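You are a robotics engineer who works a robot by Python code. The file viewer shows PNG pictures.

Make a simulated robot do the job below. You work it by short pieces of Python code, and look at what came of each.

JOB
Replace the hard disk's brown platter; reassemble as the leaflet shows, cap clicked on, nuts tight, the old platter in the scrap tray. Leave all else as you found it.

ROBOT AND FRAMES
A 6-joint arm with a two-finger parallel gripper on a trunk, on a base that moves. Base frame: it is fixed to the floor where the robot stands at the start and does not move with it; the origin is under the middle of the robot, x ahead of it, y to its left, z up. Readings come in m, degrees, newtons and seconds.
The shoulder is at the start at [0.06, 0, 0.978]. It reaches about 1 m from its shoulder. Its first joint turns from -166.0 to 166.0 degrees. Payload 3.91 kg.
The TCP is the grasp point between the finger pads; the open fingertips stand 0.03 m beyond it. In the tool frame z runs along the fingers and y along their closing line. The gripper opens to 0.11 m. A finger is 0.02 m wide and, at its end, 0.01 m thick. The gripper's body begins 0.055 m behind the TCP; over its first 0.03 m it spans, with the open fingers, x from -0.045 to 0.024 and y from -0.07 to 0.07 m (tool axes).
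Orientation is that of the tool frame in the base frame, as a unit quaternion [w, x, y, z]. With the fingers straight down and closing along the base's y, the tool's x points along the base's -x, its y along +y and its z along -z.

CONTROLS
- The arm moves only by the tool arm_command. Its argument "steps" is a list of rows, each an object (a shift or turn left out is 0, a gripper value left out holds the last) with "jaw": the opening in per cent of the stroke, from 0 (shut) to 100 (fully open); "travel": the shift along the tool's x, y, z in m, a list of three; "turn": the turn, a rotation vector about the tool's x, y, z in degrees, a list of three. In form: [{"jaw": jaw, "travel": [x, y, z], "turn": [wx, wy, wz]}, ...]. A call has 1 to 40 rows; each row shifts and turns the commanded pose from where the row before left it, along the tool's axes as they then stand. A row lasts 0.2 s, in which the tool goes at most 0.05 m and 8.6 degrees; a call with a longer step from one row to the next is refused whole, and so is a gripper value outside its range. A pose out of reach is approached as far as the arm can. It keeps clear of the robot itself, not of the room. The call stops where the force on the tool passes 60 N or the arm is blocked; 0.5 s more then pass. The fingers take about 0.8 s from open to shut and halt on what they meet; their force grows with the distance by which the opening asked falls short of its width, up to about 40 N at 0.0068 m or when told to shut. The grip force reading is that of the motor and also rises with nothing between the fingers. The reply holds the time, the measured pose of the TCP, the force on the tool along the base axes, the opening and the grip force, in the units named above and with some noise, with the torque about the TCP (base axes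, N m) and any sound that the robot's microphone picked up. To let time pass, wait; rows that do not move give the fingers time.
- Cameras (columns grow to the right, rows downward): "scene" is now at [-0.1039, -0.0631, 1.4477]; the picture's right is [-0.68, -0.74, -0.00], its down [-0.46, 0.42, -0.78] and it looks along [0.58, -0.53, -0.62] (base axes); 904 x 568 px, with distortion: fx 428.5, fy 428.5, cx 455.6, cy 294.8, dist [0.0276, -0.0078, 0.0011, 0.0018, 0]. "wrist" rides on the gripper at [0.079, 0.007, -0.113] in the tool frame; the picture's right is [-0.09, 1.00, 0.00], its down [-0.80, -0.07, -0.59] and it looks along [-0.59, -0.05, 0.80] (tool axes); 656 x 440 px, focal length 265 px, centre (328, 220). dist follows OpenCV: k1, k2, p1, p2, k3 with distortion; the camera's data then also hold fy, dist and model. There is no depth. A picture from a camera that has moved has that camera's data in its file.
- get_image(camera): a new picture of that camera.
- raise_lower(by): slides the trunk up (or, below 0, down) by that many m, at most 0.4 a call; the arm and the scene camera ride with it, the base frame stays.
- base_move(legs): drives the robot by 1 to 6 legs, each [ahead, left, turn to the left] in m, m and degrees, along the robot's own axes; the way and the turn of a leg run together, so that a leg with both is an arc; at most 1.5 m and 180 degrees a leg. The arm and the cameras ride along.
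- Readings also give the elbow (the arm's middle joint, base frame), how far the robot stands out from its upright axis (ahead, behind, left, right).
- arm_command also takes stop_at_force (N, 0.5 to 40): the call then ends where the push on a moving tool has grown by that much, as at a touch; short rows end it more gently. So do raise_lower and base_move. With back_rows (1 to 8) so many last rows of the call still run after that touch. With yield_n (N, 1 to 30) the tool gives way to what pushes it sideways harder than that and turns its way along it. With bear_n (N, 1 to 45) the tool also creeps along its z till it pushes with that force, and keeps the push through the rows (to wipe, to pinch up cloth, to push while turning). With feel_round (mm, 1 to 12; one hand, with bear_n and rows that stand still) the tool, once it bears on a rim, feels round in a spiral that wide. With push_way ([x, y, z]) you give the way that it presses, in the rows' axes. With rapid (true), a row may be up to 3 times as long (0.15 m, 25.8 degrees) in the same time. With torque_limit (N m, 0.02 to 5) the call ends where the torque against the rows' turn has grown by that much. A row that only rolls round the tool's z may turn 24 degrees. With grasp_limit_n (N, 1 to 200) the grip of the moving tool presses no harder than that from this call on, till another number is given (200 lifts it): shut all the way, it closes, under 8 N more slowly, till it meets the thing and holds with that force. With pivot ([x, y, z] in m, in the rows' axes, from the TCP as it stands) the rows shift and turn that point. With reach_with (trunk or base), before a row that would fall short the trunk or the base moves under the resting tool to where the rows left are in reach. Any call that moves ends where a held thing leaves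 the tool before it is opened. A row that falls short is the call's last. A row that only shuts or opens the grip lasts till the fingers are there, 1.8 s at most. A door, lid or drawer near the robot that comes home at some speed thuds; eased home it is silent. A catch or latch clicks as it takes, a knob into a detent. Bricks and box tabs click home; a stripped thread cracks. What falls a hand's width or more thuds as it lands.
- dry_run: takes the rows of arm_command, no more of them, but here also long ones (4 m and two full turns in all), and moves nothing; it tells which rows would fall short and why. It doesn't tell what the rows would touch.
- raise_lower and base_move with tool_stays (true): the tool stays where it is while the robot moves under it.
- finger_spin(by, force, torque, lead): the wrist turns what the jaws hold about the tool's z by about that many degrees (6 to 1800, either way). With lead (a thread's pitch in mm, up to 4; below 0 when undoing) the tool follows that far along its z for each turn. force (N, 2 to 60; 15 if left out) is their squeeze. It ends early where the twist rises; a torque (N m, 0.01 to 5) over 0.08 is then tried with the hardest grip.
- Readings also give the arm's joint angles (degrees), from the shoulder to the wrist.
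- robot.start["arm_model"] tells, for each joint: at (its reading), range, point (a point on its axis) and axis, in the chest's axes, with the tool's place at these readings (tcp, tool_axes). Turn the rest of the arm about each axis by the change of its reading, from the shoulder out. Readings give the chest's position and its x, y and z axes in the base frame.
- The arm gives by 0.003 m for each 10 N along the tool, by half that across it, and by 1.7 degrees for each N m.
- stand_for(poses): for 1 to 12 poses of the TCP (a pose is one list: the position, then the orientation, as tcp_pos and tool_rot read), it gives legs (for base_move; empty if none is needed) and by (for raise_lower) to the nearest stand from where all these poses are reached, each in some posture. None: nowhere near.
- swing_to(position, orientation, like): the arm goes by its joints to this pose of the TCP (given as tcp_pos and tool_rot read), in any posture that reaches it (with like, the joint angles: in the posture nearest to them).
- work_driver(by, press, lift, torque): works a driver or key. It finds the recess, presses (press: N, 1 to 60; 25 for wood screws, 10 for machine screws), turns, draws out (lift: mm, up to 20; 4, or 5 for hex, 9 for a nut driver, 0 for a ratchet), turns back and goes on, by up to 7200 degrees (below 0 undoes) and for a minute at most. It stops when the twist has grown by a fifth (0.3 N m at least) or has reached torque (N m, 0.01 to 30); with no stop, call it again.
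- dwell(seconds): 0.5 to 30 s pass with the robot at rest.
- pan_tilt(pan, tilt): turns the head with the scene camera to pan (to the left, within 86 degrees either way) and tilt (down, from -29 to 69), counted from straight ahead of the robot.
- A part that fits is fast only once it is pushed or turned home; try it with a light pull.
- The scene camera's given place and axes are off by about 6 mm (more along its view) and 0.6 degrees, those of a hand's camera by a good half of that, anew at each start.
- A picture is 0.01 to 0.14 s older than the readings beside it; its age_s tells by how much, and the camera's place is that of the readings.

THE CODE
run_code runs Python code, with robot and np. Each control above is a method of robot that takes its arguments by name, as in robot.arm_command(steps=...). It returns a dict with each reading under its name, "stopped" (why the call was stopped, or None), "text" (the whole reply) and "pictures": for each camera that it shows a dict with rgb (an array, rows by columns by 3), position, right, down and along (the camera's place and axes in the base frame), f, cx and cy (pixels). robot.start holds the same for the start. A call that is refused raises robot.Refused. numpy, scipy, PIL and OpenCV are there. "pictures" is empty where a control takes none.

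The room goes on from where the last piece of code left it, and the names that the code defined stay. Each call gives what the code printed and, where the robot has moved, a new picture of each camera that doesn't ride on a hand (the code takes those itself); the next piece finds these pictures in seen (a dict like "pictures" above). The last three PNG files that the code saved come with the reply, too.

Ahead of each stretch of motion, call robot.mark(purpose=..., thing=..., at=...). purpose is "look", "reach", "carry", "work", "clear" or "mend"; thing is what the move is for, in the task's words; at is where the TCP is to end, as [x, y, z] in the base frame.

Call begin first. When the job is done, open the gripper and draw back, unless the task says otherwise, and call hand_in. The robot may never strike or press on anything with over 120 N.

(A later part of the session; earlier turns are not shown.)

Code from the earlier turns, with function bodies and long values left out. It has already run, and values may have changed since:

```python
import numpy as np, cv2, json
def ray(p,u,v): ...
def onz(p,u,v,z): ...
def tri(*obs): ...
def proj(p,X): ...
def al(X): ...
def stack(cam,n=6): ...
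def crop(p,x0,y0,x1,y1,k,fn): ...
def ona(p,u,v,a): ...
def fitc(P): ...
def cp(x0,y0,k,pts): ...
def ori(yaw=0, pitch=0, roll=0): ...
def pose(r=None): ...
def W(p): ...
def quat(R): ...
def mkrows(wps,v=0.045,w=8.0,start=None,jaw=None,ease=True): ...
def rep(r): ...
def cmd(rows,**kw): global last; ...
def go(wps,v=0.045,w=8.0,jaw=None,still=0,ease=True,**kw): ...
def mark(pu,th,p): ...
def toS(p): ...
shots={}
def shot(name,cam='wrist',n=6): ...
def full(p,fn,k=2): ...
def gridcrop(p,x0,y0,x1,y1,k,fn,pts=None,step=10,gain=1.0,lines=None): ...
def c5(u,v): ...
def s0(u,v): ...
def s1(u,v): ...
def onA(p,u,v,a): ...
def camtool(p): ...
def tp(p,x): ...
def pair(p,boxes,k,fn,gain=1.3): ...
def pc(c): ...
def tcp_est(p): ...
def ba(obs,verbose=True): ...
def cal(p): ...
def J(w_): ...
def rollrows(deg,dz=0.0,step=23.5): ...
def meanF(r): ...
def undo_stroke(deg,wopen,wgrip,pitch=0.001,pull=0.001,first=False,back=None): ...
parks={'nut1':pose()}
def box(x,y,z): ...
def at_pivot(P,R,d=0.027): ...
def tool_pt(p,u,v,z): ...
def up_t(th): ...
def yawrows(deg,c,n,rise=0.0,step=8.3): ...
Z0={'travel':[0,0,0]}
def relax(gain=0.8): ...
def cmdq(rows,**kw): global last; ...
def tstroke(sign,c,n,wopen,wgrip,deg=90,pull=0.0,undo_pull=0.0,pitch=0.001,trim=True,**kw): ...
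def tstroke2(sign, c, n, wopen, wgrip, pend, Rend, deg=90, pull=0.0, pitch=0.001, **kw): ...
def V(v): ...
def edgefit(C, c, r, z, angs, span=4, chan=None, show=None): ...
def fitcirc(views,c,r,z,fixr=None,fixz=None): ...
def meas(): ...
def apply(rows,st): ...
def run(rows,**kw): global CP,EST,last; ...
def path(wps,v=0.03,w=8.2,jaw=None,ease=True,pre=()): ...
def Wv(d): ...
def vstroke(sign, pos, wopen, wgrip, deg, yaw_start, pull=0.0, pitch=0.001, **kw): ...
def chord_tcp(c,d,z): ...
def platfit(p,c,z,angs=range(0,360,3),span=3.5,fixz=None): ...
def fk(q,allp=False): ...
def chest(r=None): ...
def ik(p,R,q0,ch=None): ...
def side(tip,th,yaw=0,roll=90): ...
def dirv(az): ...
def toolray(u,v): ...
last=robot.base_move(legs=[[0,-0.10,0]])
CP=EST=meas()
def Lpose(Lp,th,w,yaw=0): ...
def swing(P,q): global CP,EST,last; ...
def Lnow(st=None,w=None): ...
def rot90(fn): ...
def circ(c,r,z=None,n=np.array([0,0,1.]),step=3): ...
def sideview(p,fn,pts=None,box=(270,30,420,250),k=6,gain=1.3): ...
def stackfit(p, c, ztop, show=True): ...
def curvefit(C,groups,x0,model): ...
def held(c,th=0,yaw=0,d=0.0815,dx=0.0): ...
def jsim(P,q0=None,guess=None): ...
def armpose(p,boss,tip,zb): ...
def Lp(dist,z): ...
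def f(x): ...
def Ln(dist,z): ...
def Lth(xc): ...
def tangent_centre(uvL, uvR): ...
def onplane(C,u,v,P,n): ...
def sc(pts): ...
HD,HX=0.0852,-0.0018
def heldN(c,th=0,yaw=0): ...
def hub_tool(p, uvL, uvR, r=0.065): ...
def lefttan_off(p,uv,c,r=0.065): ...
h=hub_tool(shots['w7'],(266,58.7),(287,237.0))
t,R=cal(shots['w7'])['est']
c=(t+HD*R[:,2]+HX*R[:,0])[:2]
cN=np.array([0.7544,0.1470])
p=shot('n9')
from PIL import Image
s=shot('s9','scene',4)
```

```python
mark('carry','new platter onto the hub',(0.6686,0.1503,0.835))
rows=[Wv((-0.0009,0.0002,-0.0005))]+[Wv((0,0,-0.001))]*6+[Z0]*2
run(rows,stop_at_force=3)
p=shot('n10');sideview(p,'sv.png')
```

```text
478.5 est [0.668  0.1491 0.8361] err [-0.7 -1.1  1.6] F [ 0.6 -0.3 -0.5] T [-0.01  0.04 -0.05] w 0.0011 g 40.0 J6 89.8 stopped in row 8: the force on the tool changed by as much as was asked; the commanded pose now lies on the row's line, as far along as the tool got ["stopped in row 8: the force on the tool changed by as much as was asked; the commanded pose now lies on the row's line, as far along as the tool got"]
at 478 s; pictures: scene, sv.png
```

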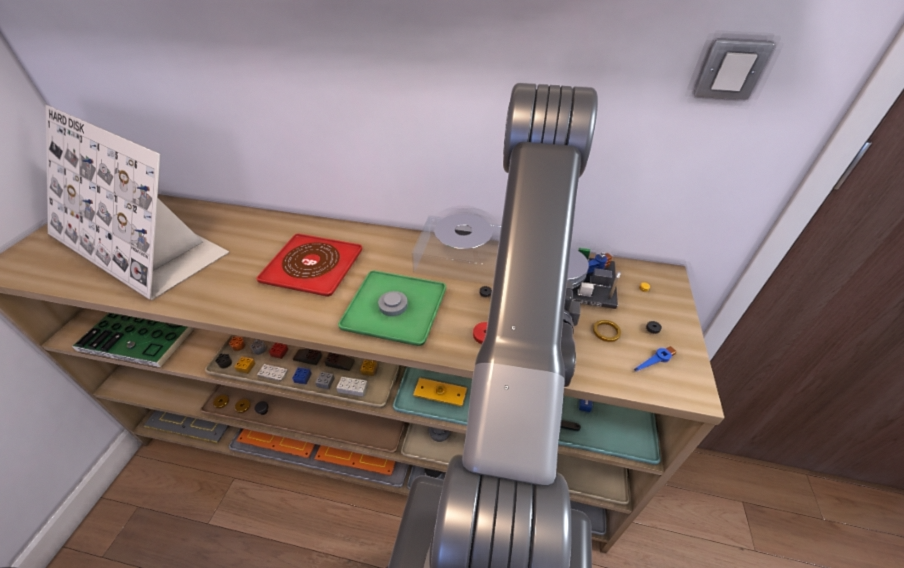

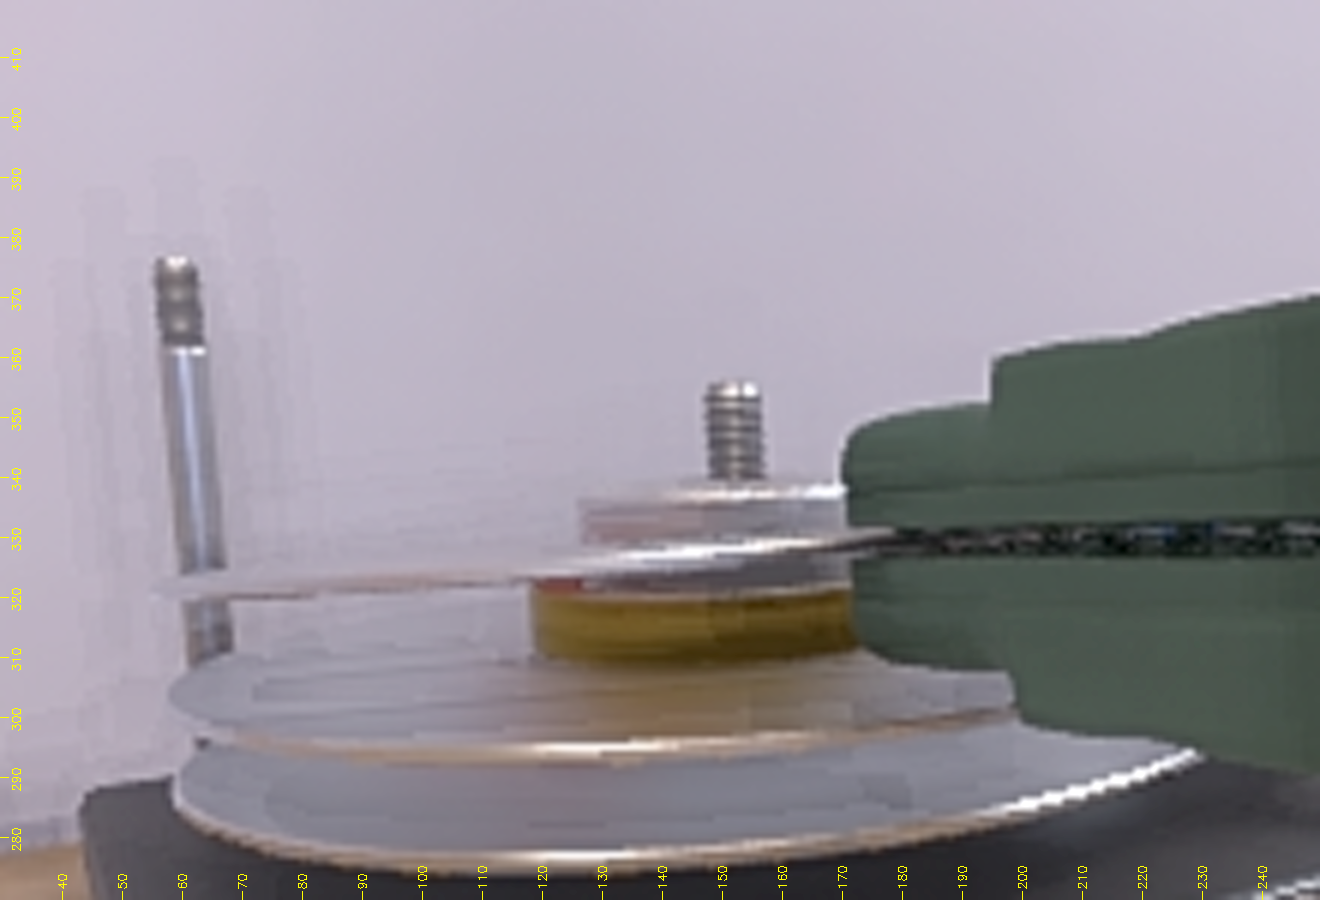

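```python
mark('clear','new platter',(0.640,0.149,0.837))
rows=[{'jaw':J(0.0065),'travel':[0,0.0004,0]},Z0,Z0]
rows+=[Wv((-0.002,0,0)),Wv((-0.004,0,0)),Wv((-0.005,0,0)),Wv((-0.007,0,0)),Wv((-0.007,0,0.001)),Wv((-0.004,0,0.001))]
run(rows)
p=shot('n11');sideview(p,'sv.png',box=(250,30,400,290),k=5)
```

```text
481.0 est [0.6395 0.1501 0.8387] err [0.4 0.9 0.3] F [ 0.6 -0.9 -0.2] T [-0.01  0.    0.01] w 0.0061 g 0.2 J6 90.0
at 481 s; pictures: scene, sv.png
```

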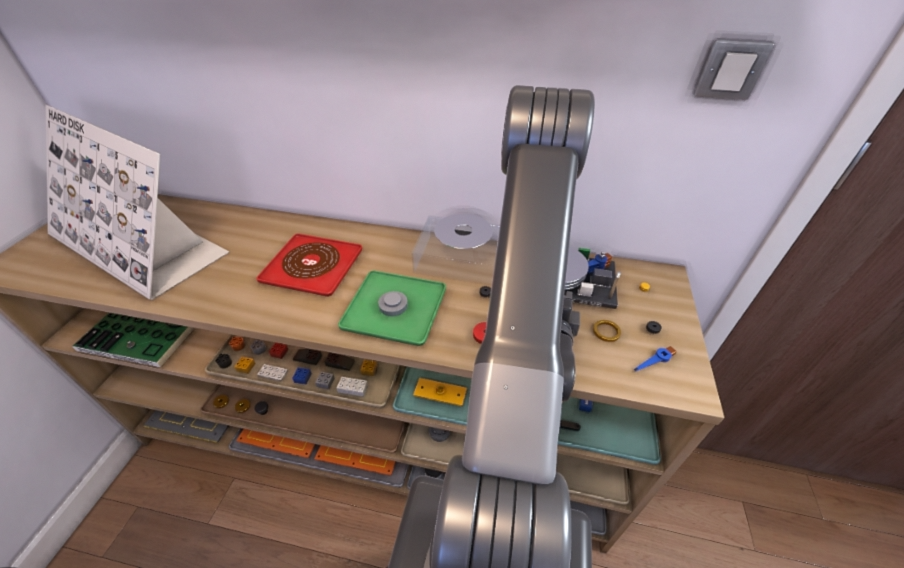

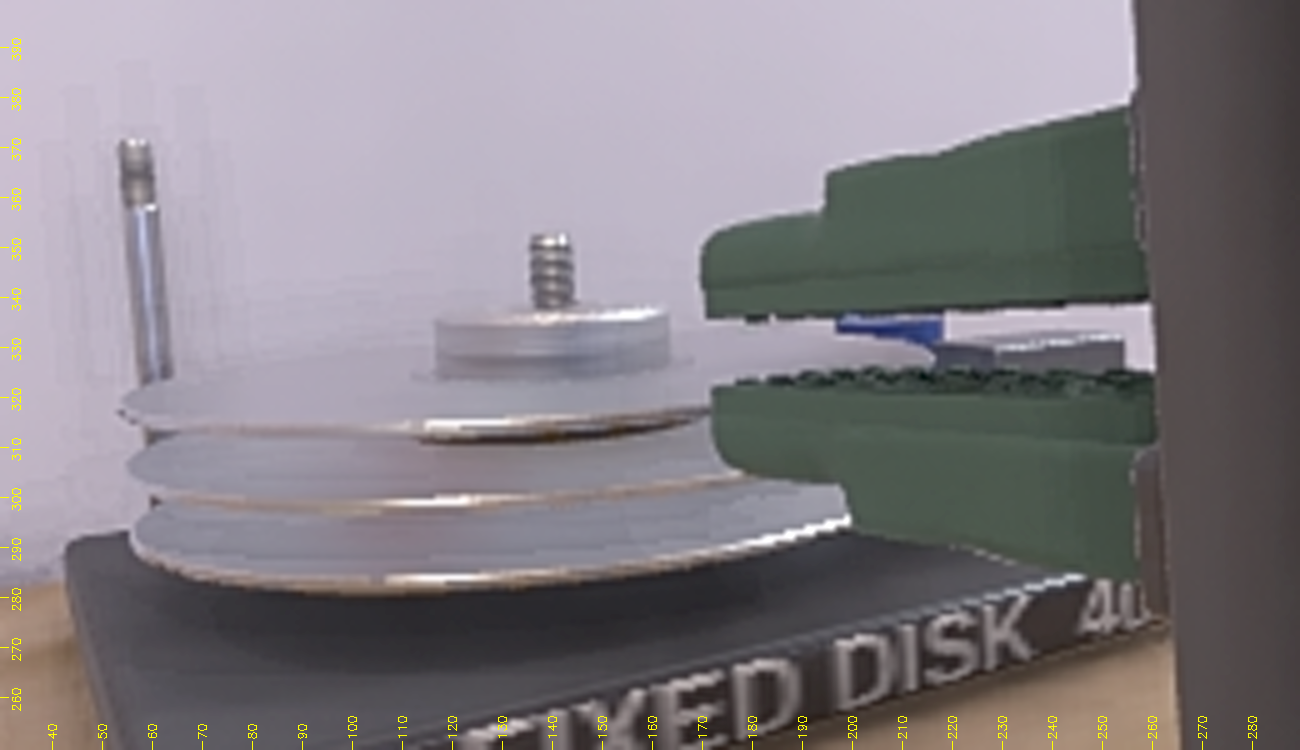

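```python
print(parks.keys()); print(parks.get('ring'))
m1=side((0.67,0.17,0.925),32,0)
q1,e=ik(*m1,np.array(last['joint angles']));print(q1.round(0),e)
PR=(np.array([0.6144,0.0403,0.875]),ori(0))
q2=jsim(PR,q1,np.array([5,45,0,70,0,60,45.]))
m1b=side((0.67,0.14,0.925),32,0)
q1b,e=ik(*m1b,np.array(last['joint angles']));print(q1b.round(0),e)
q2=jsim(PR,q1b,np.array([5,45,0,70,0,60,45.]))
print(list(shots.keys()))
```

```text
dict_keys(['nut1', 'nut2', 'cover', 'red', 'cap', 'top', 'arm', 'ring'])
(array([0.6144, 0.0403, 0.8105]), array([[-1.    ,  0.0003, -0.0007],
       [ 0.0003,  1.    , -0.0038],
       [ 0.0007, -0.0038, -1.    ]]))
[ -5.  28.   0. 117.  11. -23.  83.] 7.004038618303283e-10
[ 12.  39.   0.  89.   0.  52. -12.] 0.0
  tip [0.67  0.17  0.925] cam [0.543 0.26  1.004] rail [0.565 0.17  0.927]
  tip [0.675 0.159 0.904] cam [0.547 0.247 0.984] rail [0.571 0.148 0.92 ]
  tip [0.675 0.146 0.886] cam [0.546 0.229 0.969] rail [0.577 0.125 0.916]
  tip [0.673 0.131 0.87 ] cam [0.542 0.206 0.96 ] rail [0.583 0.101 0.916]
  tip [0.666 0.115 0.858] cam [0.537 0.178 0.956] rail [0.59  0.076 0.918]
  tip [0.657 0.097 0.849] cam [0.531 0.147 0.959] rail [0.597 0.052 0.922]
  tip [0.645 0.079 0.844] cam [0.526 0.113 0.967] rail [0.603 0.029 0.926]
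  tip [0.631 0.06  0.842] cam [0.524 0.077 0.98 ] rail [0.609 0.007 0.931]
  tip [0.614 0.04  0.845] cam [0.524 0.04  0.995] rail [ 0.614 -0.014  0.935]
[  0.  29.   0. 118.  -0. -25.  90.] 5.5597670038790984e-11
[ 12.  39.   0.  89.   0.  52. -12.] 0.0
  tip [0.67  0.14  0.925] cam [0.543 0.23  1.004] rail [0.565 0.14  0.927]
  tip [0.673 0.126 0.904] cam [0.547 0.217 0.983] rail [0.57  0.117 0.92 ]
  tip [0.673 0.112 0.885] cam [0.546 0.2   0.967] rail [0.575 0.094 0.917]
  tip [0.669 0.098 0.869] cam [0.542 0.18  0.957] rail [0.579 0.072 0.917]
  tip [0.662 0.085 0.857] cam [0.535 0.156 0.954] rail [0.585 0.051 0.919]
  tip [0.653 0.073 0.848] cam [0.529 0.13  0.957] rail [0.592 0.032 0.923]
  tip [0.642 0.061 0.843] cam [0.524 0.101 0.966] rail [0.599 0.015 0.927]
  tip [0.629 0.05  0.842] cam [0.523 0.071 0.98 ] rail [ 0.607 -0.001  0.931]
  tip [0.614 0.04  0.845] cam [0.524 0.04  0.995] rail [ 0.614 -0.014  0.935]
['v1', 'v2', 'tmp', 'v3', 'v4', 'v5', 'v6', 'v7', 'n1', 'r1', 'r2', 'r3', 'r4', 'r5', 'r6', 'r7', 'r8', 'r9', 'n2', 'c1', 'c2', 'c3', 'c4', 'c5', 'k1', 'k2', 'k3', 'k4', 'k5', 'k6', 'p1', 'p2', 'p3', 'p4', 'p5', 'p6', 'p7', 'p8', 'p9', 'y1', 'y2', 'y3', 'y4', 'y5', 'y6', 's1', 's2', 's3', 's4', 's5', 's6', 's7', 's8', 's9', 'a1', 'a2', 'a3', 'a4', 'a5', 'a6', 'g1', 'g2', 'g3', 'g4', 'b1', 'b2', 'b3', 'b4', 'b5', 'b6', 'b7', 'b8', 'b9', 'b10', 'w1', 'w2', 'w3', 'w4', 'w5', 'w6', 'w7', 'w8', 'n9', 'n10', 'n11']
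at 481 s; pictures: none, as the robot has not moved
```

```python
mark('reach','spacer ring',(0.6144,0.0403,0.8105))
m1=side((0.66,0.14,0.92),32,0)
rows=path([m1],v=0.03,w=8.2)
rows[1]['jaw']=J(0.062)
run(rows)
q2=jsim(PR,None,np.array([5,45,0,70,0,60,45.]))
```

```text
482.5 est [0.6337 0.1415 0.9349] err [-0.9  1.5 -1. ] F [ 0.2 -0.5  0.1] T [-0.03 -0.03  0.  ] w 0.0624 g 0.0 J6 89.1  
[ 12.  39.   0.  89.   0.  52. -12.] 0.0
  tip [0.66  0.142 0.918] cam [0.533 0.233 0.997] rail [0.555 0.143 0.92 ]
  tip [0.665 0.129 0.897] cam [0.539 0.221 0.976] rail [0.562 0.12  0.913]
  tip [0.666 0.116 0.879] cam [0.539 0.204 0.96 ] rail [0.568 0.098 0.91 ]
  tip [0.664 0.103 0.864] cam [0.536 0.183 0.951] rail [0.574 0.076 0.911]
  tip [0.659 0.089 0.852] cam [0.531 0.159 0.949] rail [0.581 0.055 0.914]
  tip [0.651 0.076 0.844] cam [0.526 0.132 0.954] rail [0.589 0.035 0.919]
  tip [0.64  0.064 0.84 ] cam [0.523 0.103 0.964] rail [0.598 0.017 0.924]
  tip [0.628 0.052 0.841] cam [0.522 0.072 0.978] rail [0.606 0.001 0.93 ]
  tip [0.614 0.04  0.845] cam [0.524 0.04  0.995] rail [ 0.614 -0.014  0.935]
at 483 s; pictures: scene
```

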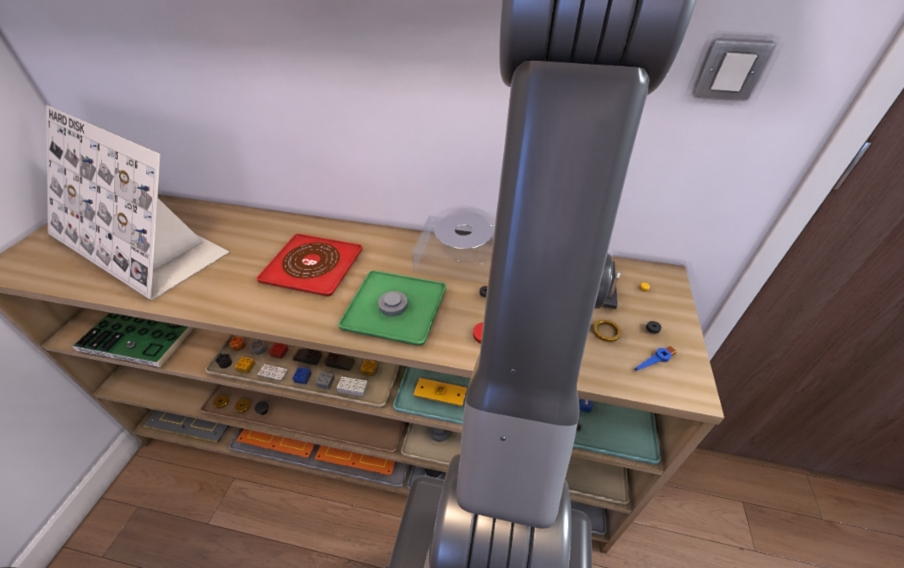

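```python
swing(PR,q2)
p=shot('g5');print(EST)
full(p,'w.png') if False else None
gridcrop(p,220,60,440,260,5,'g.png',pts=proj(cal(p),circ((0.6144,0.0403),0.026,0.788)) if False else None)
```

```text
t 485.0 p [0.6151 0.0396 0.8751] x [-1.    -0.002 -0.001] z [ 0.001  0.003 -1.   ] F [ 0.   0.4 -0.1] T [ 0.01 -0.    0.  ] w 0.0624 g 0.0 J [11.9, 39.3, 0.0, 88.6, 0.1, 52.0, -12.1] stop None
(array([0.6154, 0.04  , 0.8749]), array([[-1.    , -0.0021, -0.0004],
       [-0.0021,  1.    ,  0.0024],
       [ 0.0004,  0.0024, -1.    ]]))
at 485 s; pictures: scene, g.png
```

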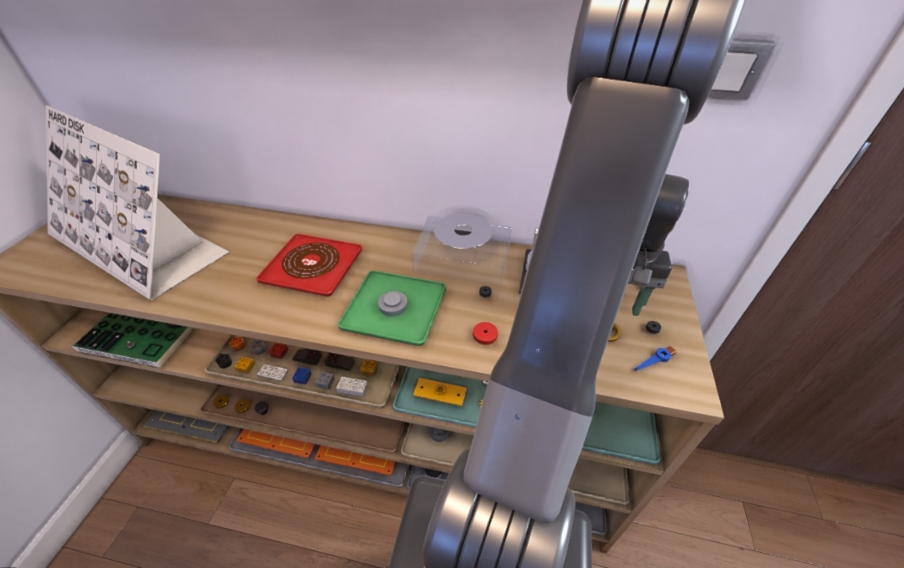

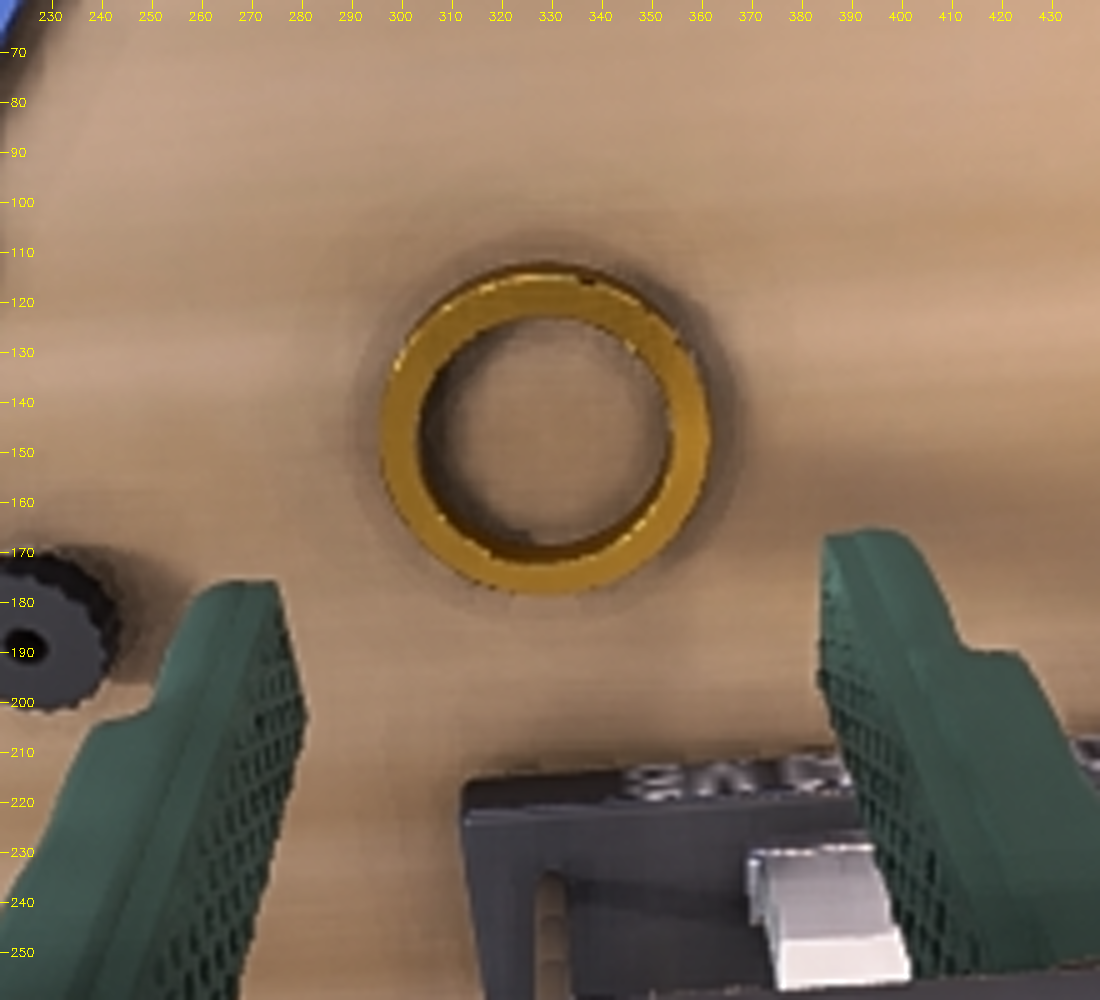

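```python
C=cal(p)
for z in (0.787,0.789):
    pts=np.array([onz(C,u,v,z) for u,v in [(295.7,147),(361.7,146),(328.5,178.7),(329,114)]])
    print(z,pts, (pts[0,1]+pts[1,1])/2,(pts[2,0]+pts[3,0])/2)
for n in('g2','g3','g4'): print(n,shots[n]['tcp'][0],shots[n]['w'])
pair([shots['g2'],shots['g4']],[(260,120,400,260)]*2,5,'g.png')
```

```text
0.787 [[0.6112 0.014  0.787 ]
 [0.6149 0.065  0.787 ]
 [0.6407 0.037  0.787 ]
 [0.589  0.0418 0.787 ]] 0.03950154417151286 0.6148678161049053
0.789 [[0.6105 0.0144 0.789 ]
 [0.6141 0.0648 0.789 ]
 [0.6397 0.0371 0.789 ]
 [0.5885 0.0418 0.789 ]] 0.0395595800690718 0.6140858106394068
g2 [0.7531 0.1473 0.858 ] 0.051
g3 [0.7537 0.1473 0.8881] 0.051
g4 [0.6138 0.0396 0.8098] 0.051
at 485 s; pictures: g.png
```

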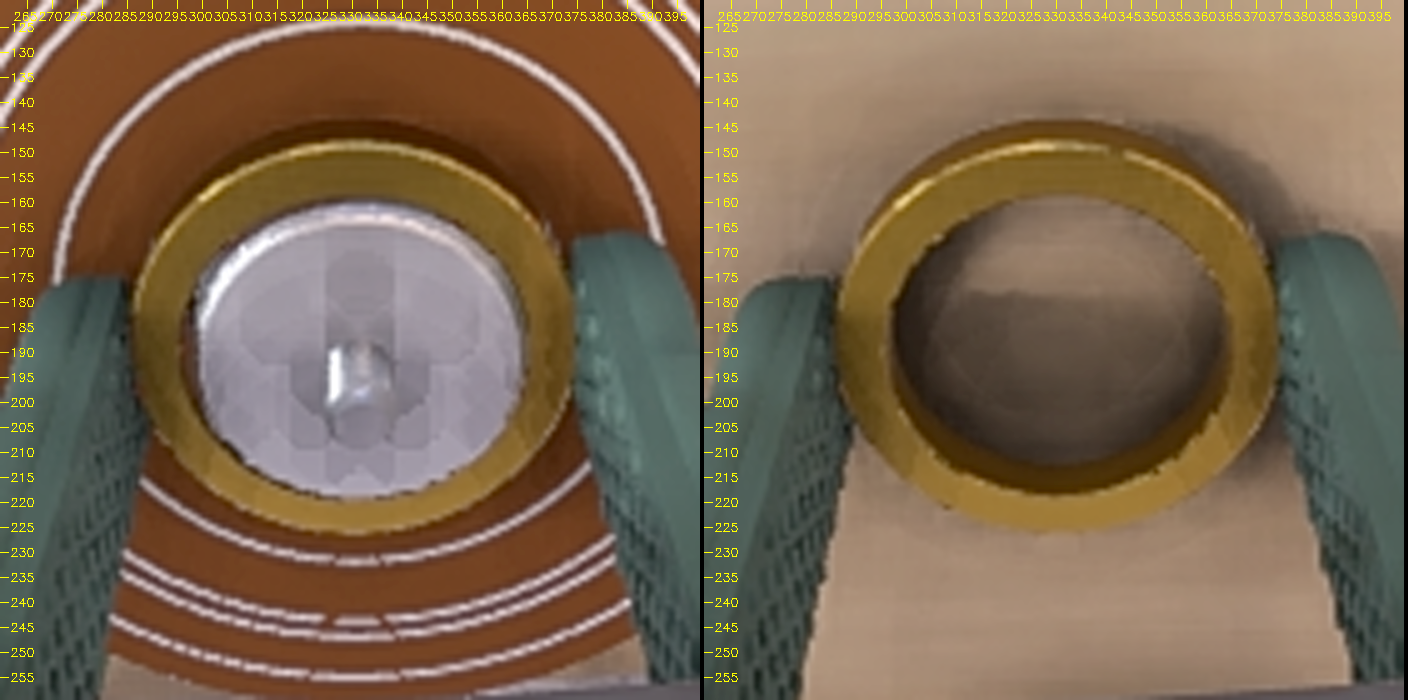

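```python
g=np.array([0.6144,0.0398,0.8106])
run(path([(g,ori(0))],v=0.025)+[{'jaw':J(0.047)},Z0])
p=shot('g6')
print(last['gripper_width'],last['grasp_force'])
if 0.049<last['gripper_width']<0.053:
    mark('carry','spacer ring onto the hub',(0.754,0.1475,0.8578))
    run(path([(np.array([0.622,0.046,0.87]),ori(0)),(np.array([0.66,0.075,0.893]),ori(0)),(np.array([0.748,0.143,0.891]),ori(0)),(np.array([0.754,0.1475,0.874]),ori(0))],v=0.035))
    p2=shot('g7')
    pair([shots['g6'],shots['g7']],[(260,120,400,260)]*2,5,'g.png')
```

```text
487.0 est [0.6149 0.0395 0.8112] err [ 0.5 -0.3  0.6] F [-0.2 -0.3 -0.1] T [ 0.02 -0.02  0.01] w 0.0509 g 22.9 J6 -12.1  
0.0509 22.9
489.3 est [0.7531 0.1484 0.8728] err [-0.9  0.9 -1.2] F [-0.  -0.4  0.8] T [-0.04 -0.    0.01] w 0.0509 g 22.9 J6 0.7
at 489 s; pictures: scene, g.png
```

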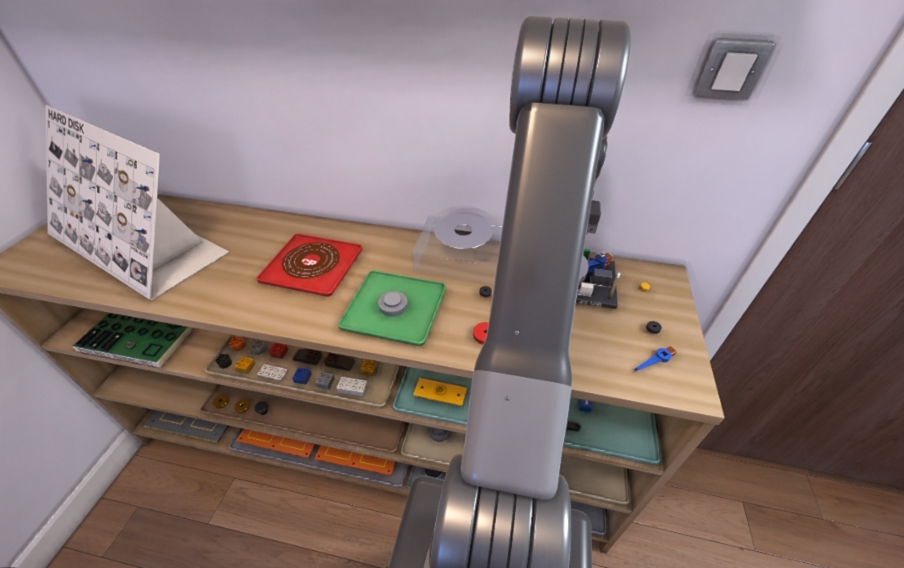

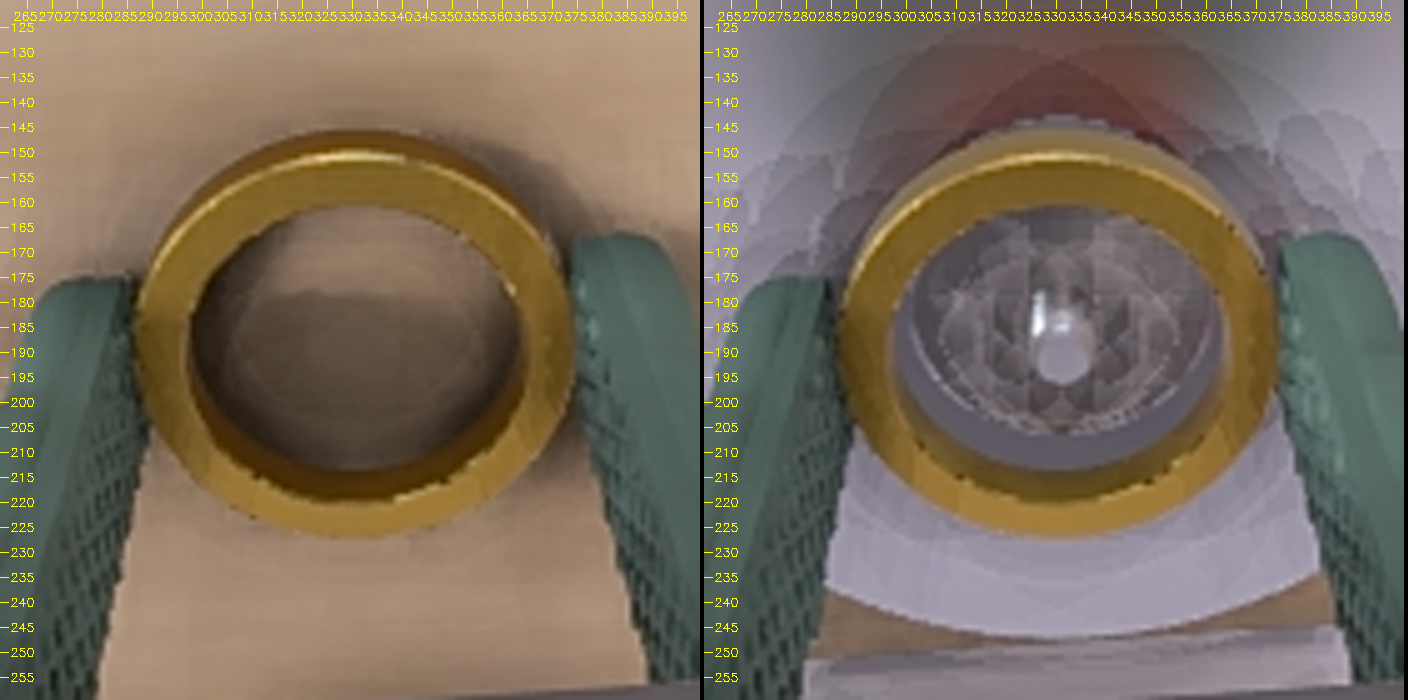

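```python
p=shots['g7'];C=cal(p);t,R=C['est'];print(t)
def ringc(p,zt,pts):
    C=cal(p);P=np.array([onz(C,u,v,zt) for u,v in pts])[:,:2]
    A=np.c_[2*P,np.ones(len(P))];b=(P**2).sum(1);x=np.linalg.lstsq(A,b,rcond=None)[0];return x[:2],np.sqrt(x[2]+x[:2]@x[:2])
print('ring',ringc(p,t[2]-0.0235,[(286.7,187),(374.5,187),(330,150),(330.5,227)]))
print('stud',onz(C,331.2,191.2,0.848))
print('hub',ringc(p,0.8355,[(301,181),(361,181),(331,206.5),(310,198.5),(352,198)]))
q=shots['g2'];tq=cal(q)['est'][0];print(tq,'ring',ringc(q,tq[2]-0.0235,[(286.5,186),(374.5,186),(330,148),(330.5,226.5)]),'stud',onz(cal(q),331.5,203.5,0.848))
pair([shots['g2'],shots['g7']],[(300,160,360,220)]*2,12,'g.png')
```

```text
[0.7531 0.1484 0.8728]
ring (array([0.7538, 0.1485]), np.float64(0.02564709197335664))
stud [0.7539 0.1489 0.848 ]
hub (array([0.7539, 0.1489]), np.float64(0.018750923597863914))
[0.7539 0.1474 0.8579] ring (array([0.7539, 0.1475]), np.float64(0.025808830596520806)) stud [0.7536 0.148  0.848 ]
at 489 s; pictures: g.png
```

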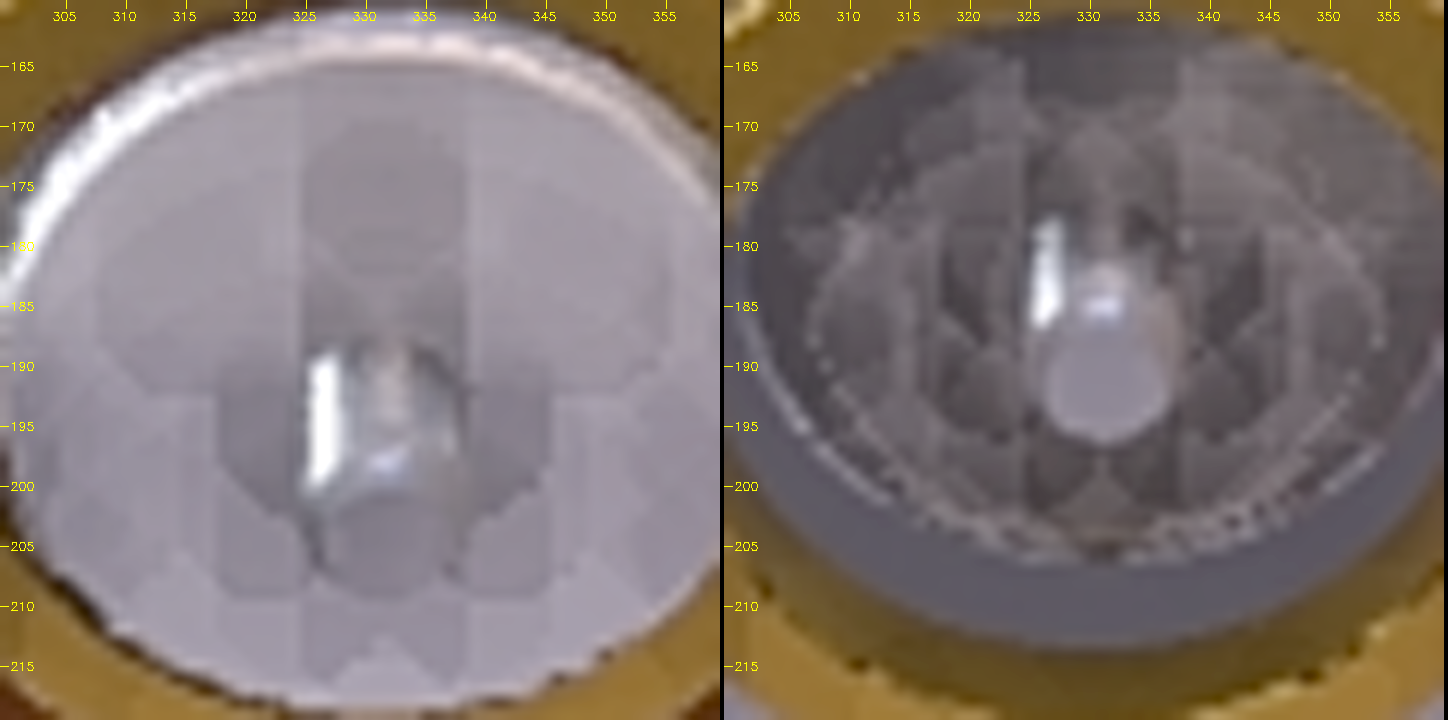

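```python
rows=[Wv((0.0001,0.0003,-0.004))]+[Wv((0,0,-0.002))]*7
run(rows,stop_at_force=3)
p=shot('g8');pair([shots['g2'],shots['g8']],[(260,120,400,260)]*2,5,'g.png')
```

```text
490.6 est [0.7523 0.1485 0.8671] err [-1.5  0.4 11.6] F [0.1 0.3 0. ] T [ 0.01 -0.02 -0.01] w 0.0509 g 23.0 J6 0.7 stopped in row 4: the force on the tool changed by as much as was asked; the commanded pose now lies on the row's line, as far along as the tool got ["stopped in row 4: the force on the tool changed by as much as was asked; the commanded pose now lies on the row's line, as far along as the tool got"]
at 491 s; pictures: scene, g.png
```

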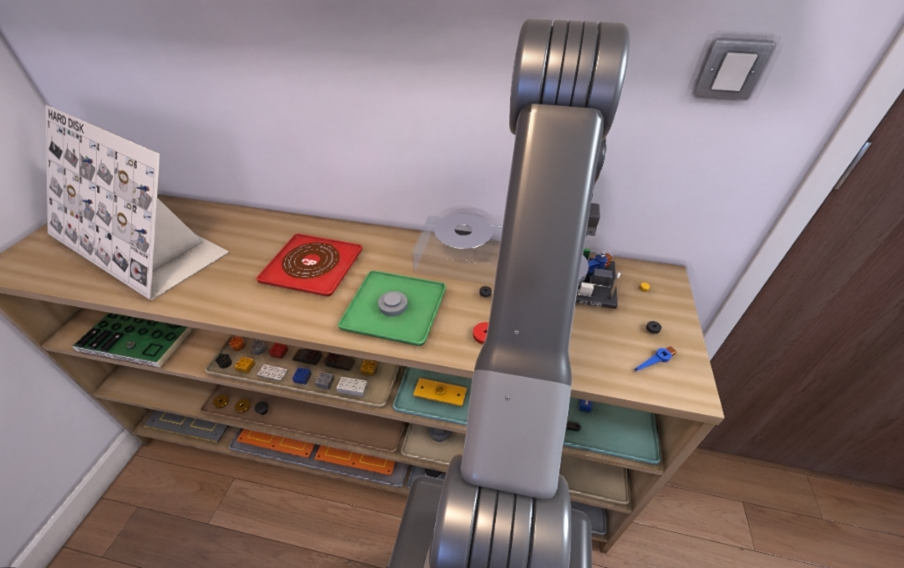

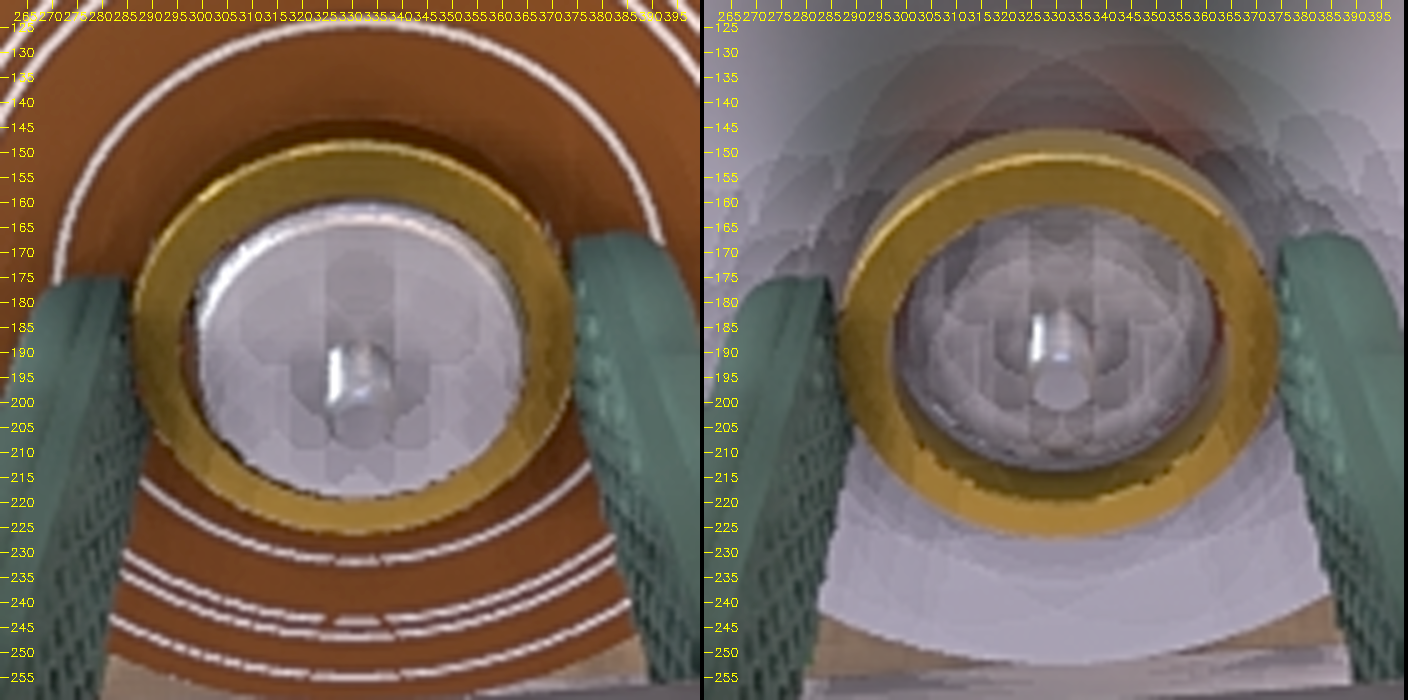

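```python
C=cal(p);t,R=C['est'];print(t,last['ft_force'],last['ft_torque'])
print('ring',ringc(p,t[2]-0.0235,[(286.7,187),(374.5,187),(330,150),(330.5,227)]))
print('stud',onz(C,331.0,196.8,0.848))
pair([shots['g7'],shots['g8']],[(290,160,370,230)]*2,9,'g.png')
```

```text
[0.7523 0.1485 0.8671] [0.3, 0.1, 0.0] [-0.01, -0.02, -0.01]
ring (array([0.7529, 0.1487]), np.float64(0.025631066487942687))
stud [0.7533 0.1488 0.848 ]
at 491 s; pictures: g.png
```

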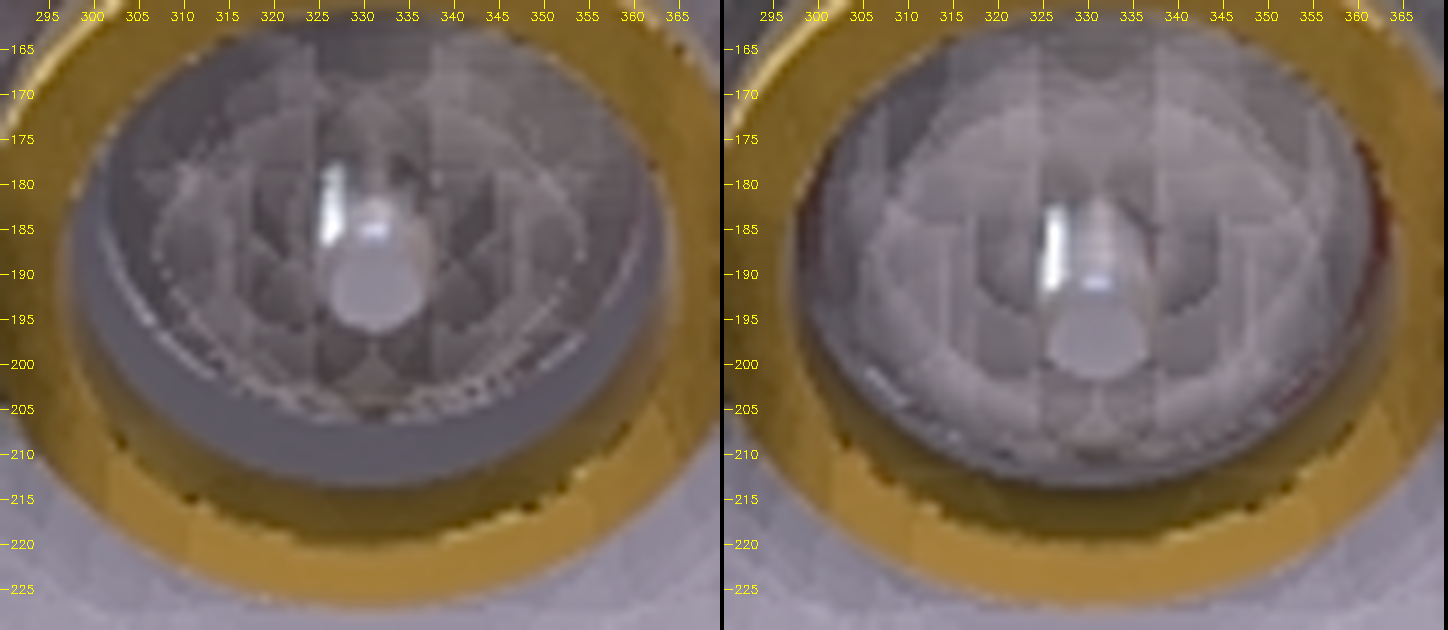

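```python
rows=[Wv((0.0007,0.0001,0))]+[Wv((0,0,-0.0015))]*8
run(rows,stop_at_force=4)
p=shot('g9');pair([shots['g2'],shots['g9']],[(260,120,400,260)]*2,5,'g.png')
```

```text
491.9 est [0.754  0.148  0.8661] err [ 1.  -0.6 11. ] F [-1.1 -0.1  0.1] T [-0.06  0.03  0.02] w 0.0509 g 23.0 J6 0.8 stopped in row 4: the force on the tool changed by as much as was asked; the commanded pose now lies on the row's line, as far along as the tool got ["stopped in row 4: the force on the tool changed by as much as was asked; the commanded pose now lies on the row's line, as far along as the tool got"]
at 492 s; pictures: scene, g.png
```

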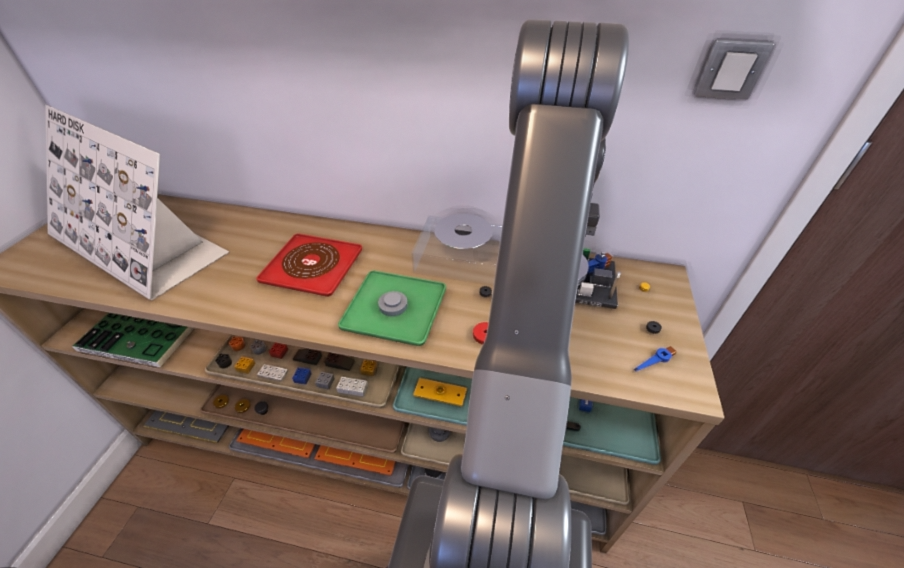

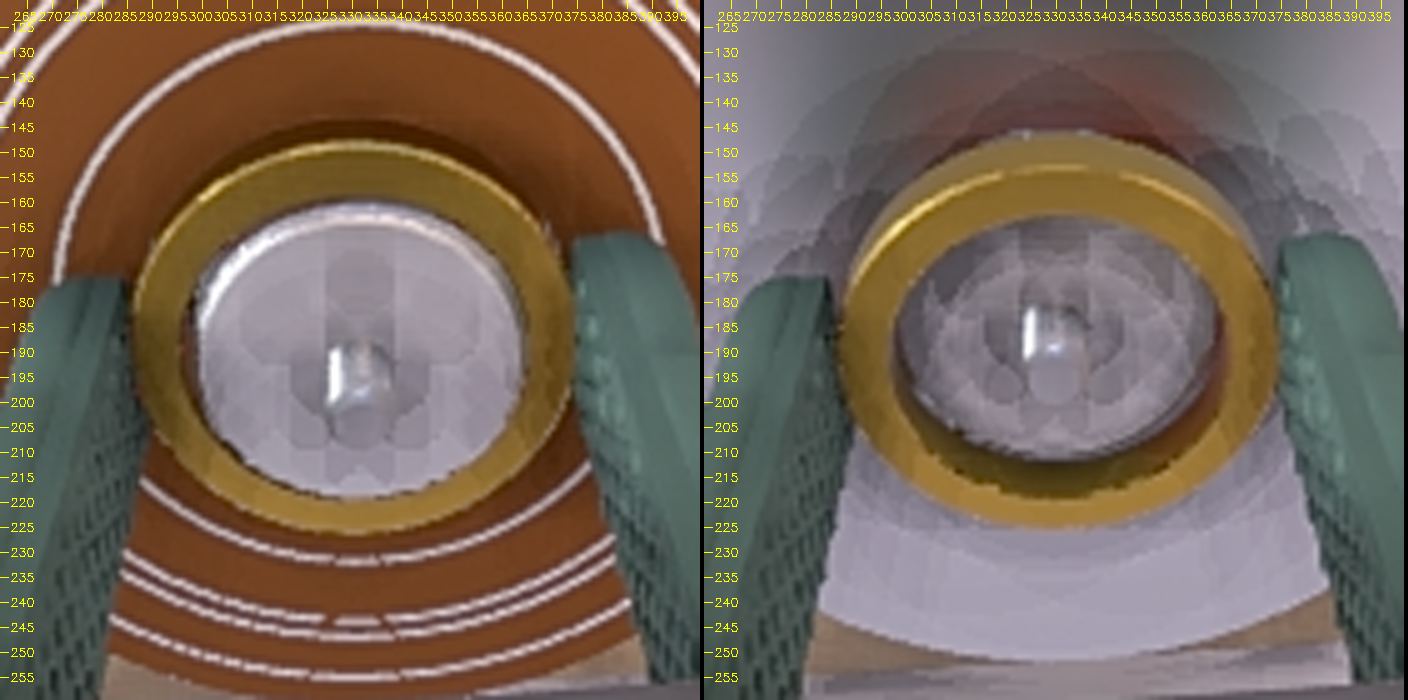

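```python
C=cal(p);t,R=C['est'];print(t,last['ft_force'],last['ft_torque'])
for n,uv in(('g2',(331.5,203.8)),('g7',(331.2,191.2)),('g8',(331.0,196.8)),('g9',(329.7,195.5))):
    print(n,tool_pt(shots[n],*uv,0.848), cal(shots[n])['est'][0])
pair([shots['g8'],shots['g9']],[(290,160,370,230)]*2,9,'g.png')
```

```text
[0.754  0.148  0.8661] [-0.6, 0.9, 0.1] [0.0, 0.07, 0.02]
g2 [0.0001 0.0006 0.0099] [0.7539 0.1474 0.8579]
g7 [-0.0008  0.0005  0.0248] [0.7531 0.1484 0.8728]
g8 [-0.0011  0.0003  0.0191] [0.7523 0.1485 0.8671]
g9 [ 0.0004 -0.0003  0.0181] [0.754  0.148  0.8661]
at 492 s; pictures: g.png
```

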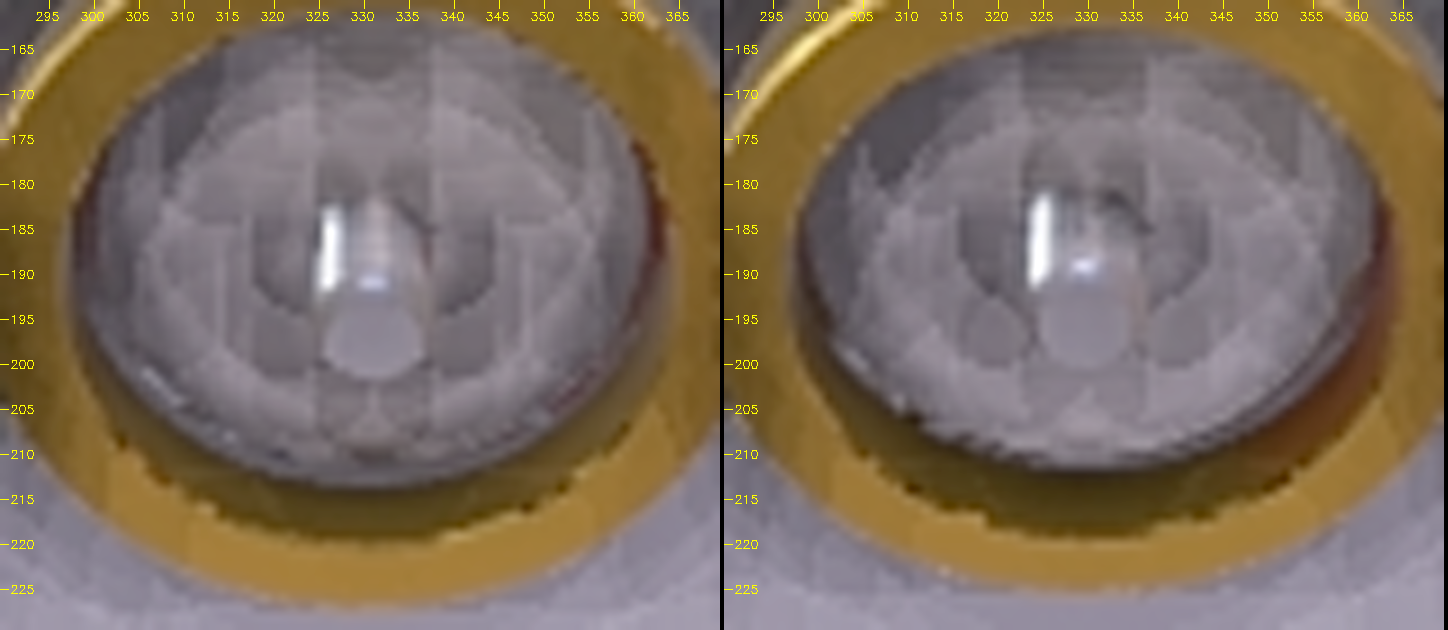

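```python
rows=[Wv((-0.0011,-0.0005,0.0002))]+[Wv((0,0,-0.0015))]*7
run(rows,stop_at_force=6,yield_n=1.5)
p=shot('g10');pair([shots['g2'],shots['g10']],[(260,120,400,260)]*2,5,'g.png')
```

```text
494.1 est [0.7535 0.1481 0.8569] err [ 0.8  0.9 -0.1] F [-1.2 -1.6  4.2] T [-0.03  0.01  0.  ] w 0.0509 g 23.1 J6 0.9
at 494 s; pictures: scene, g.png
```

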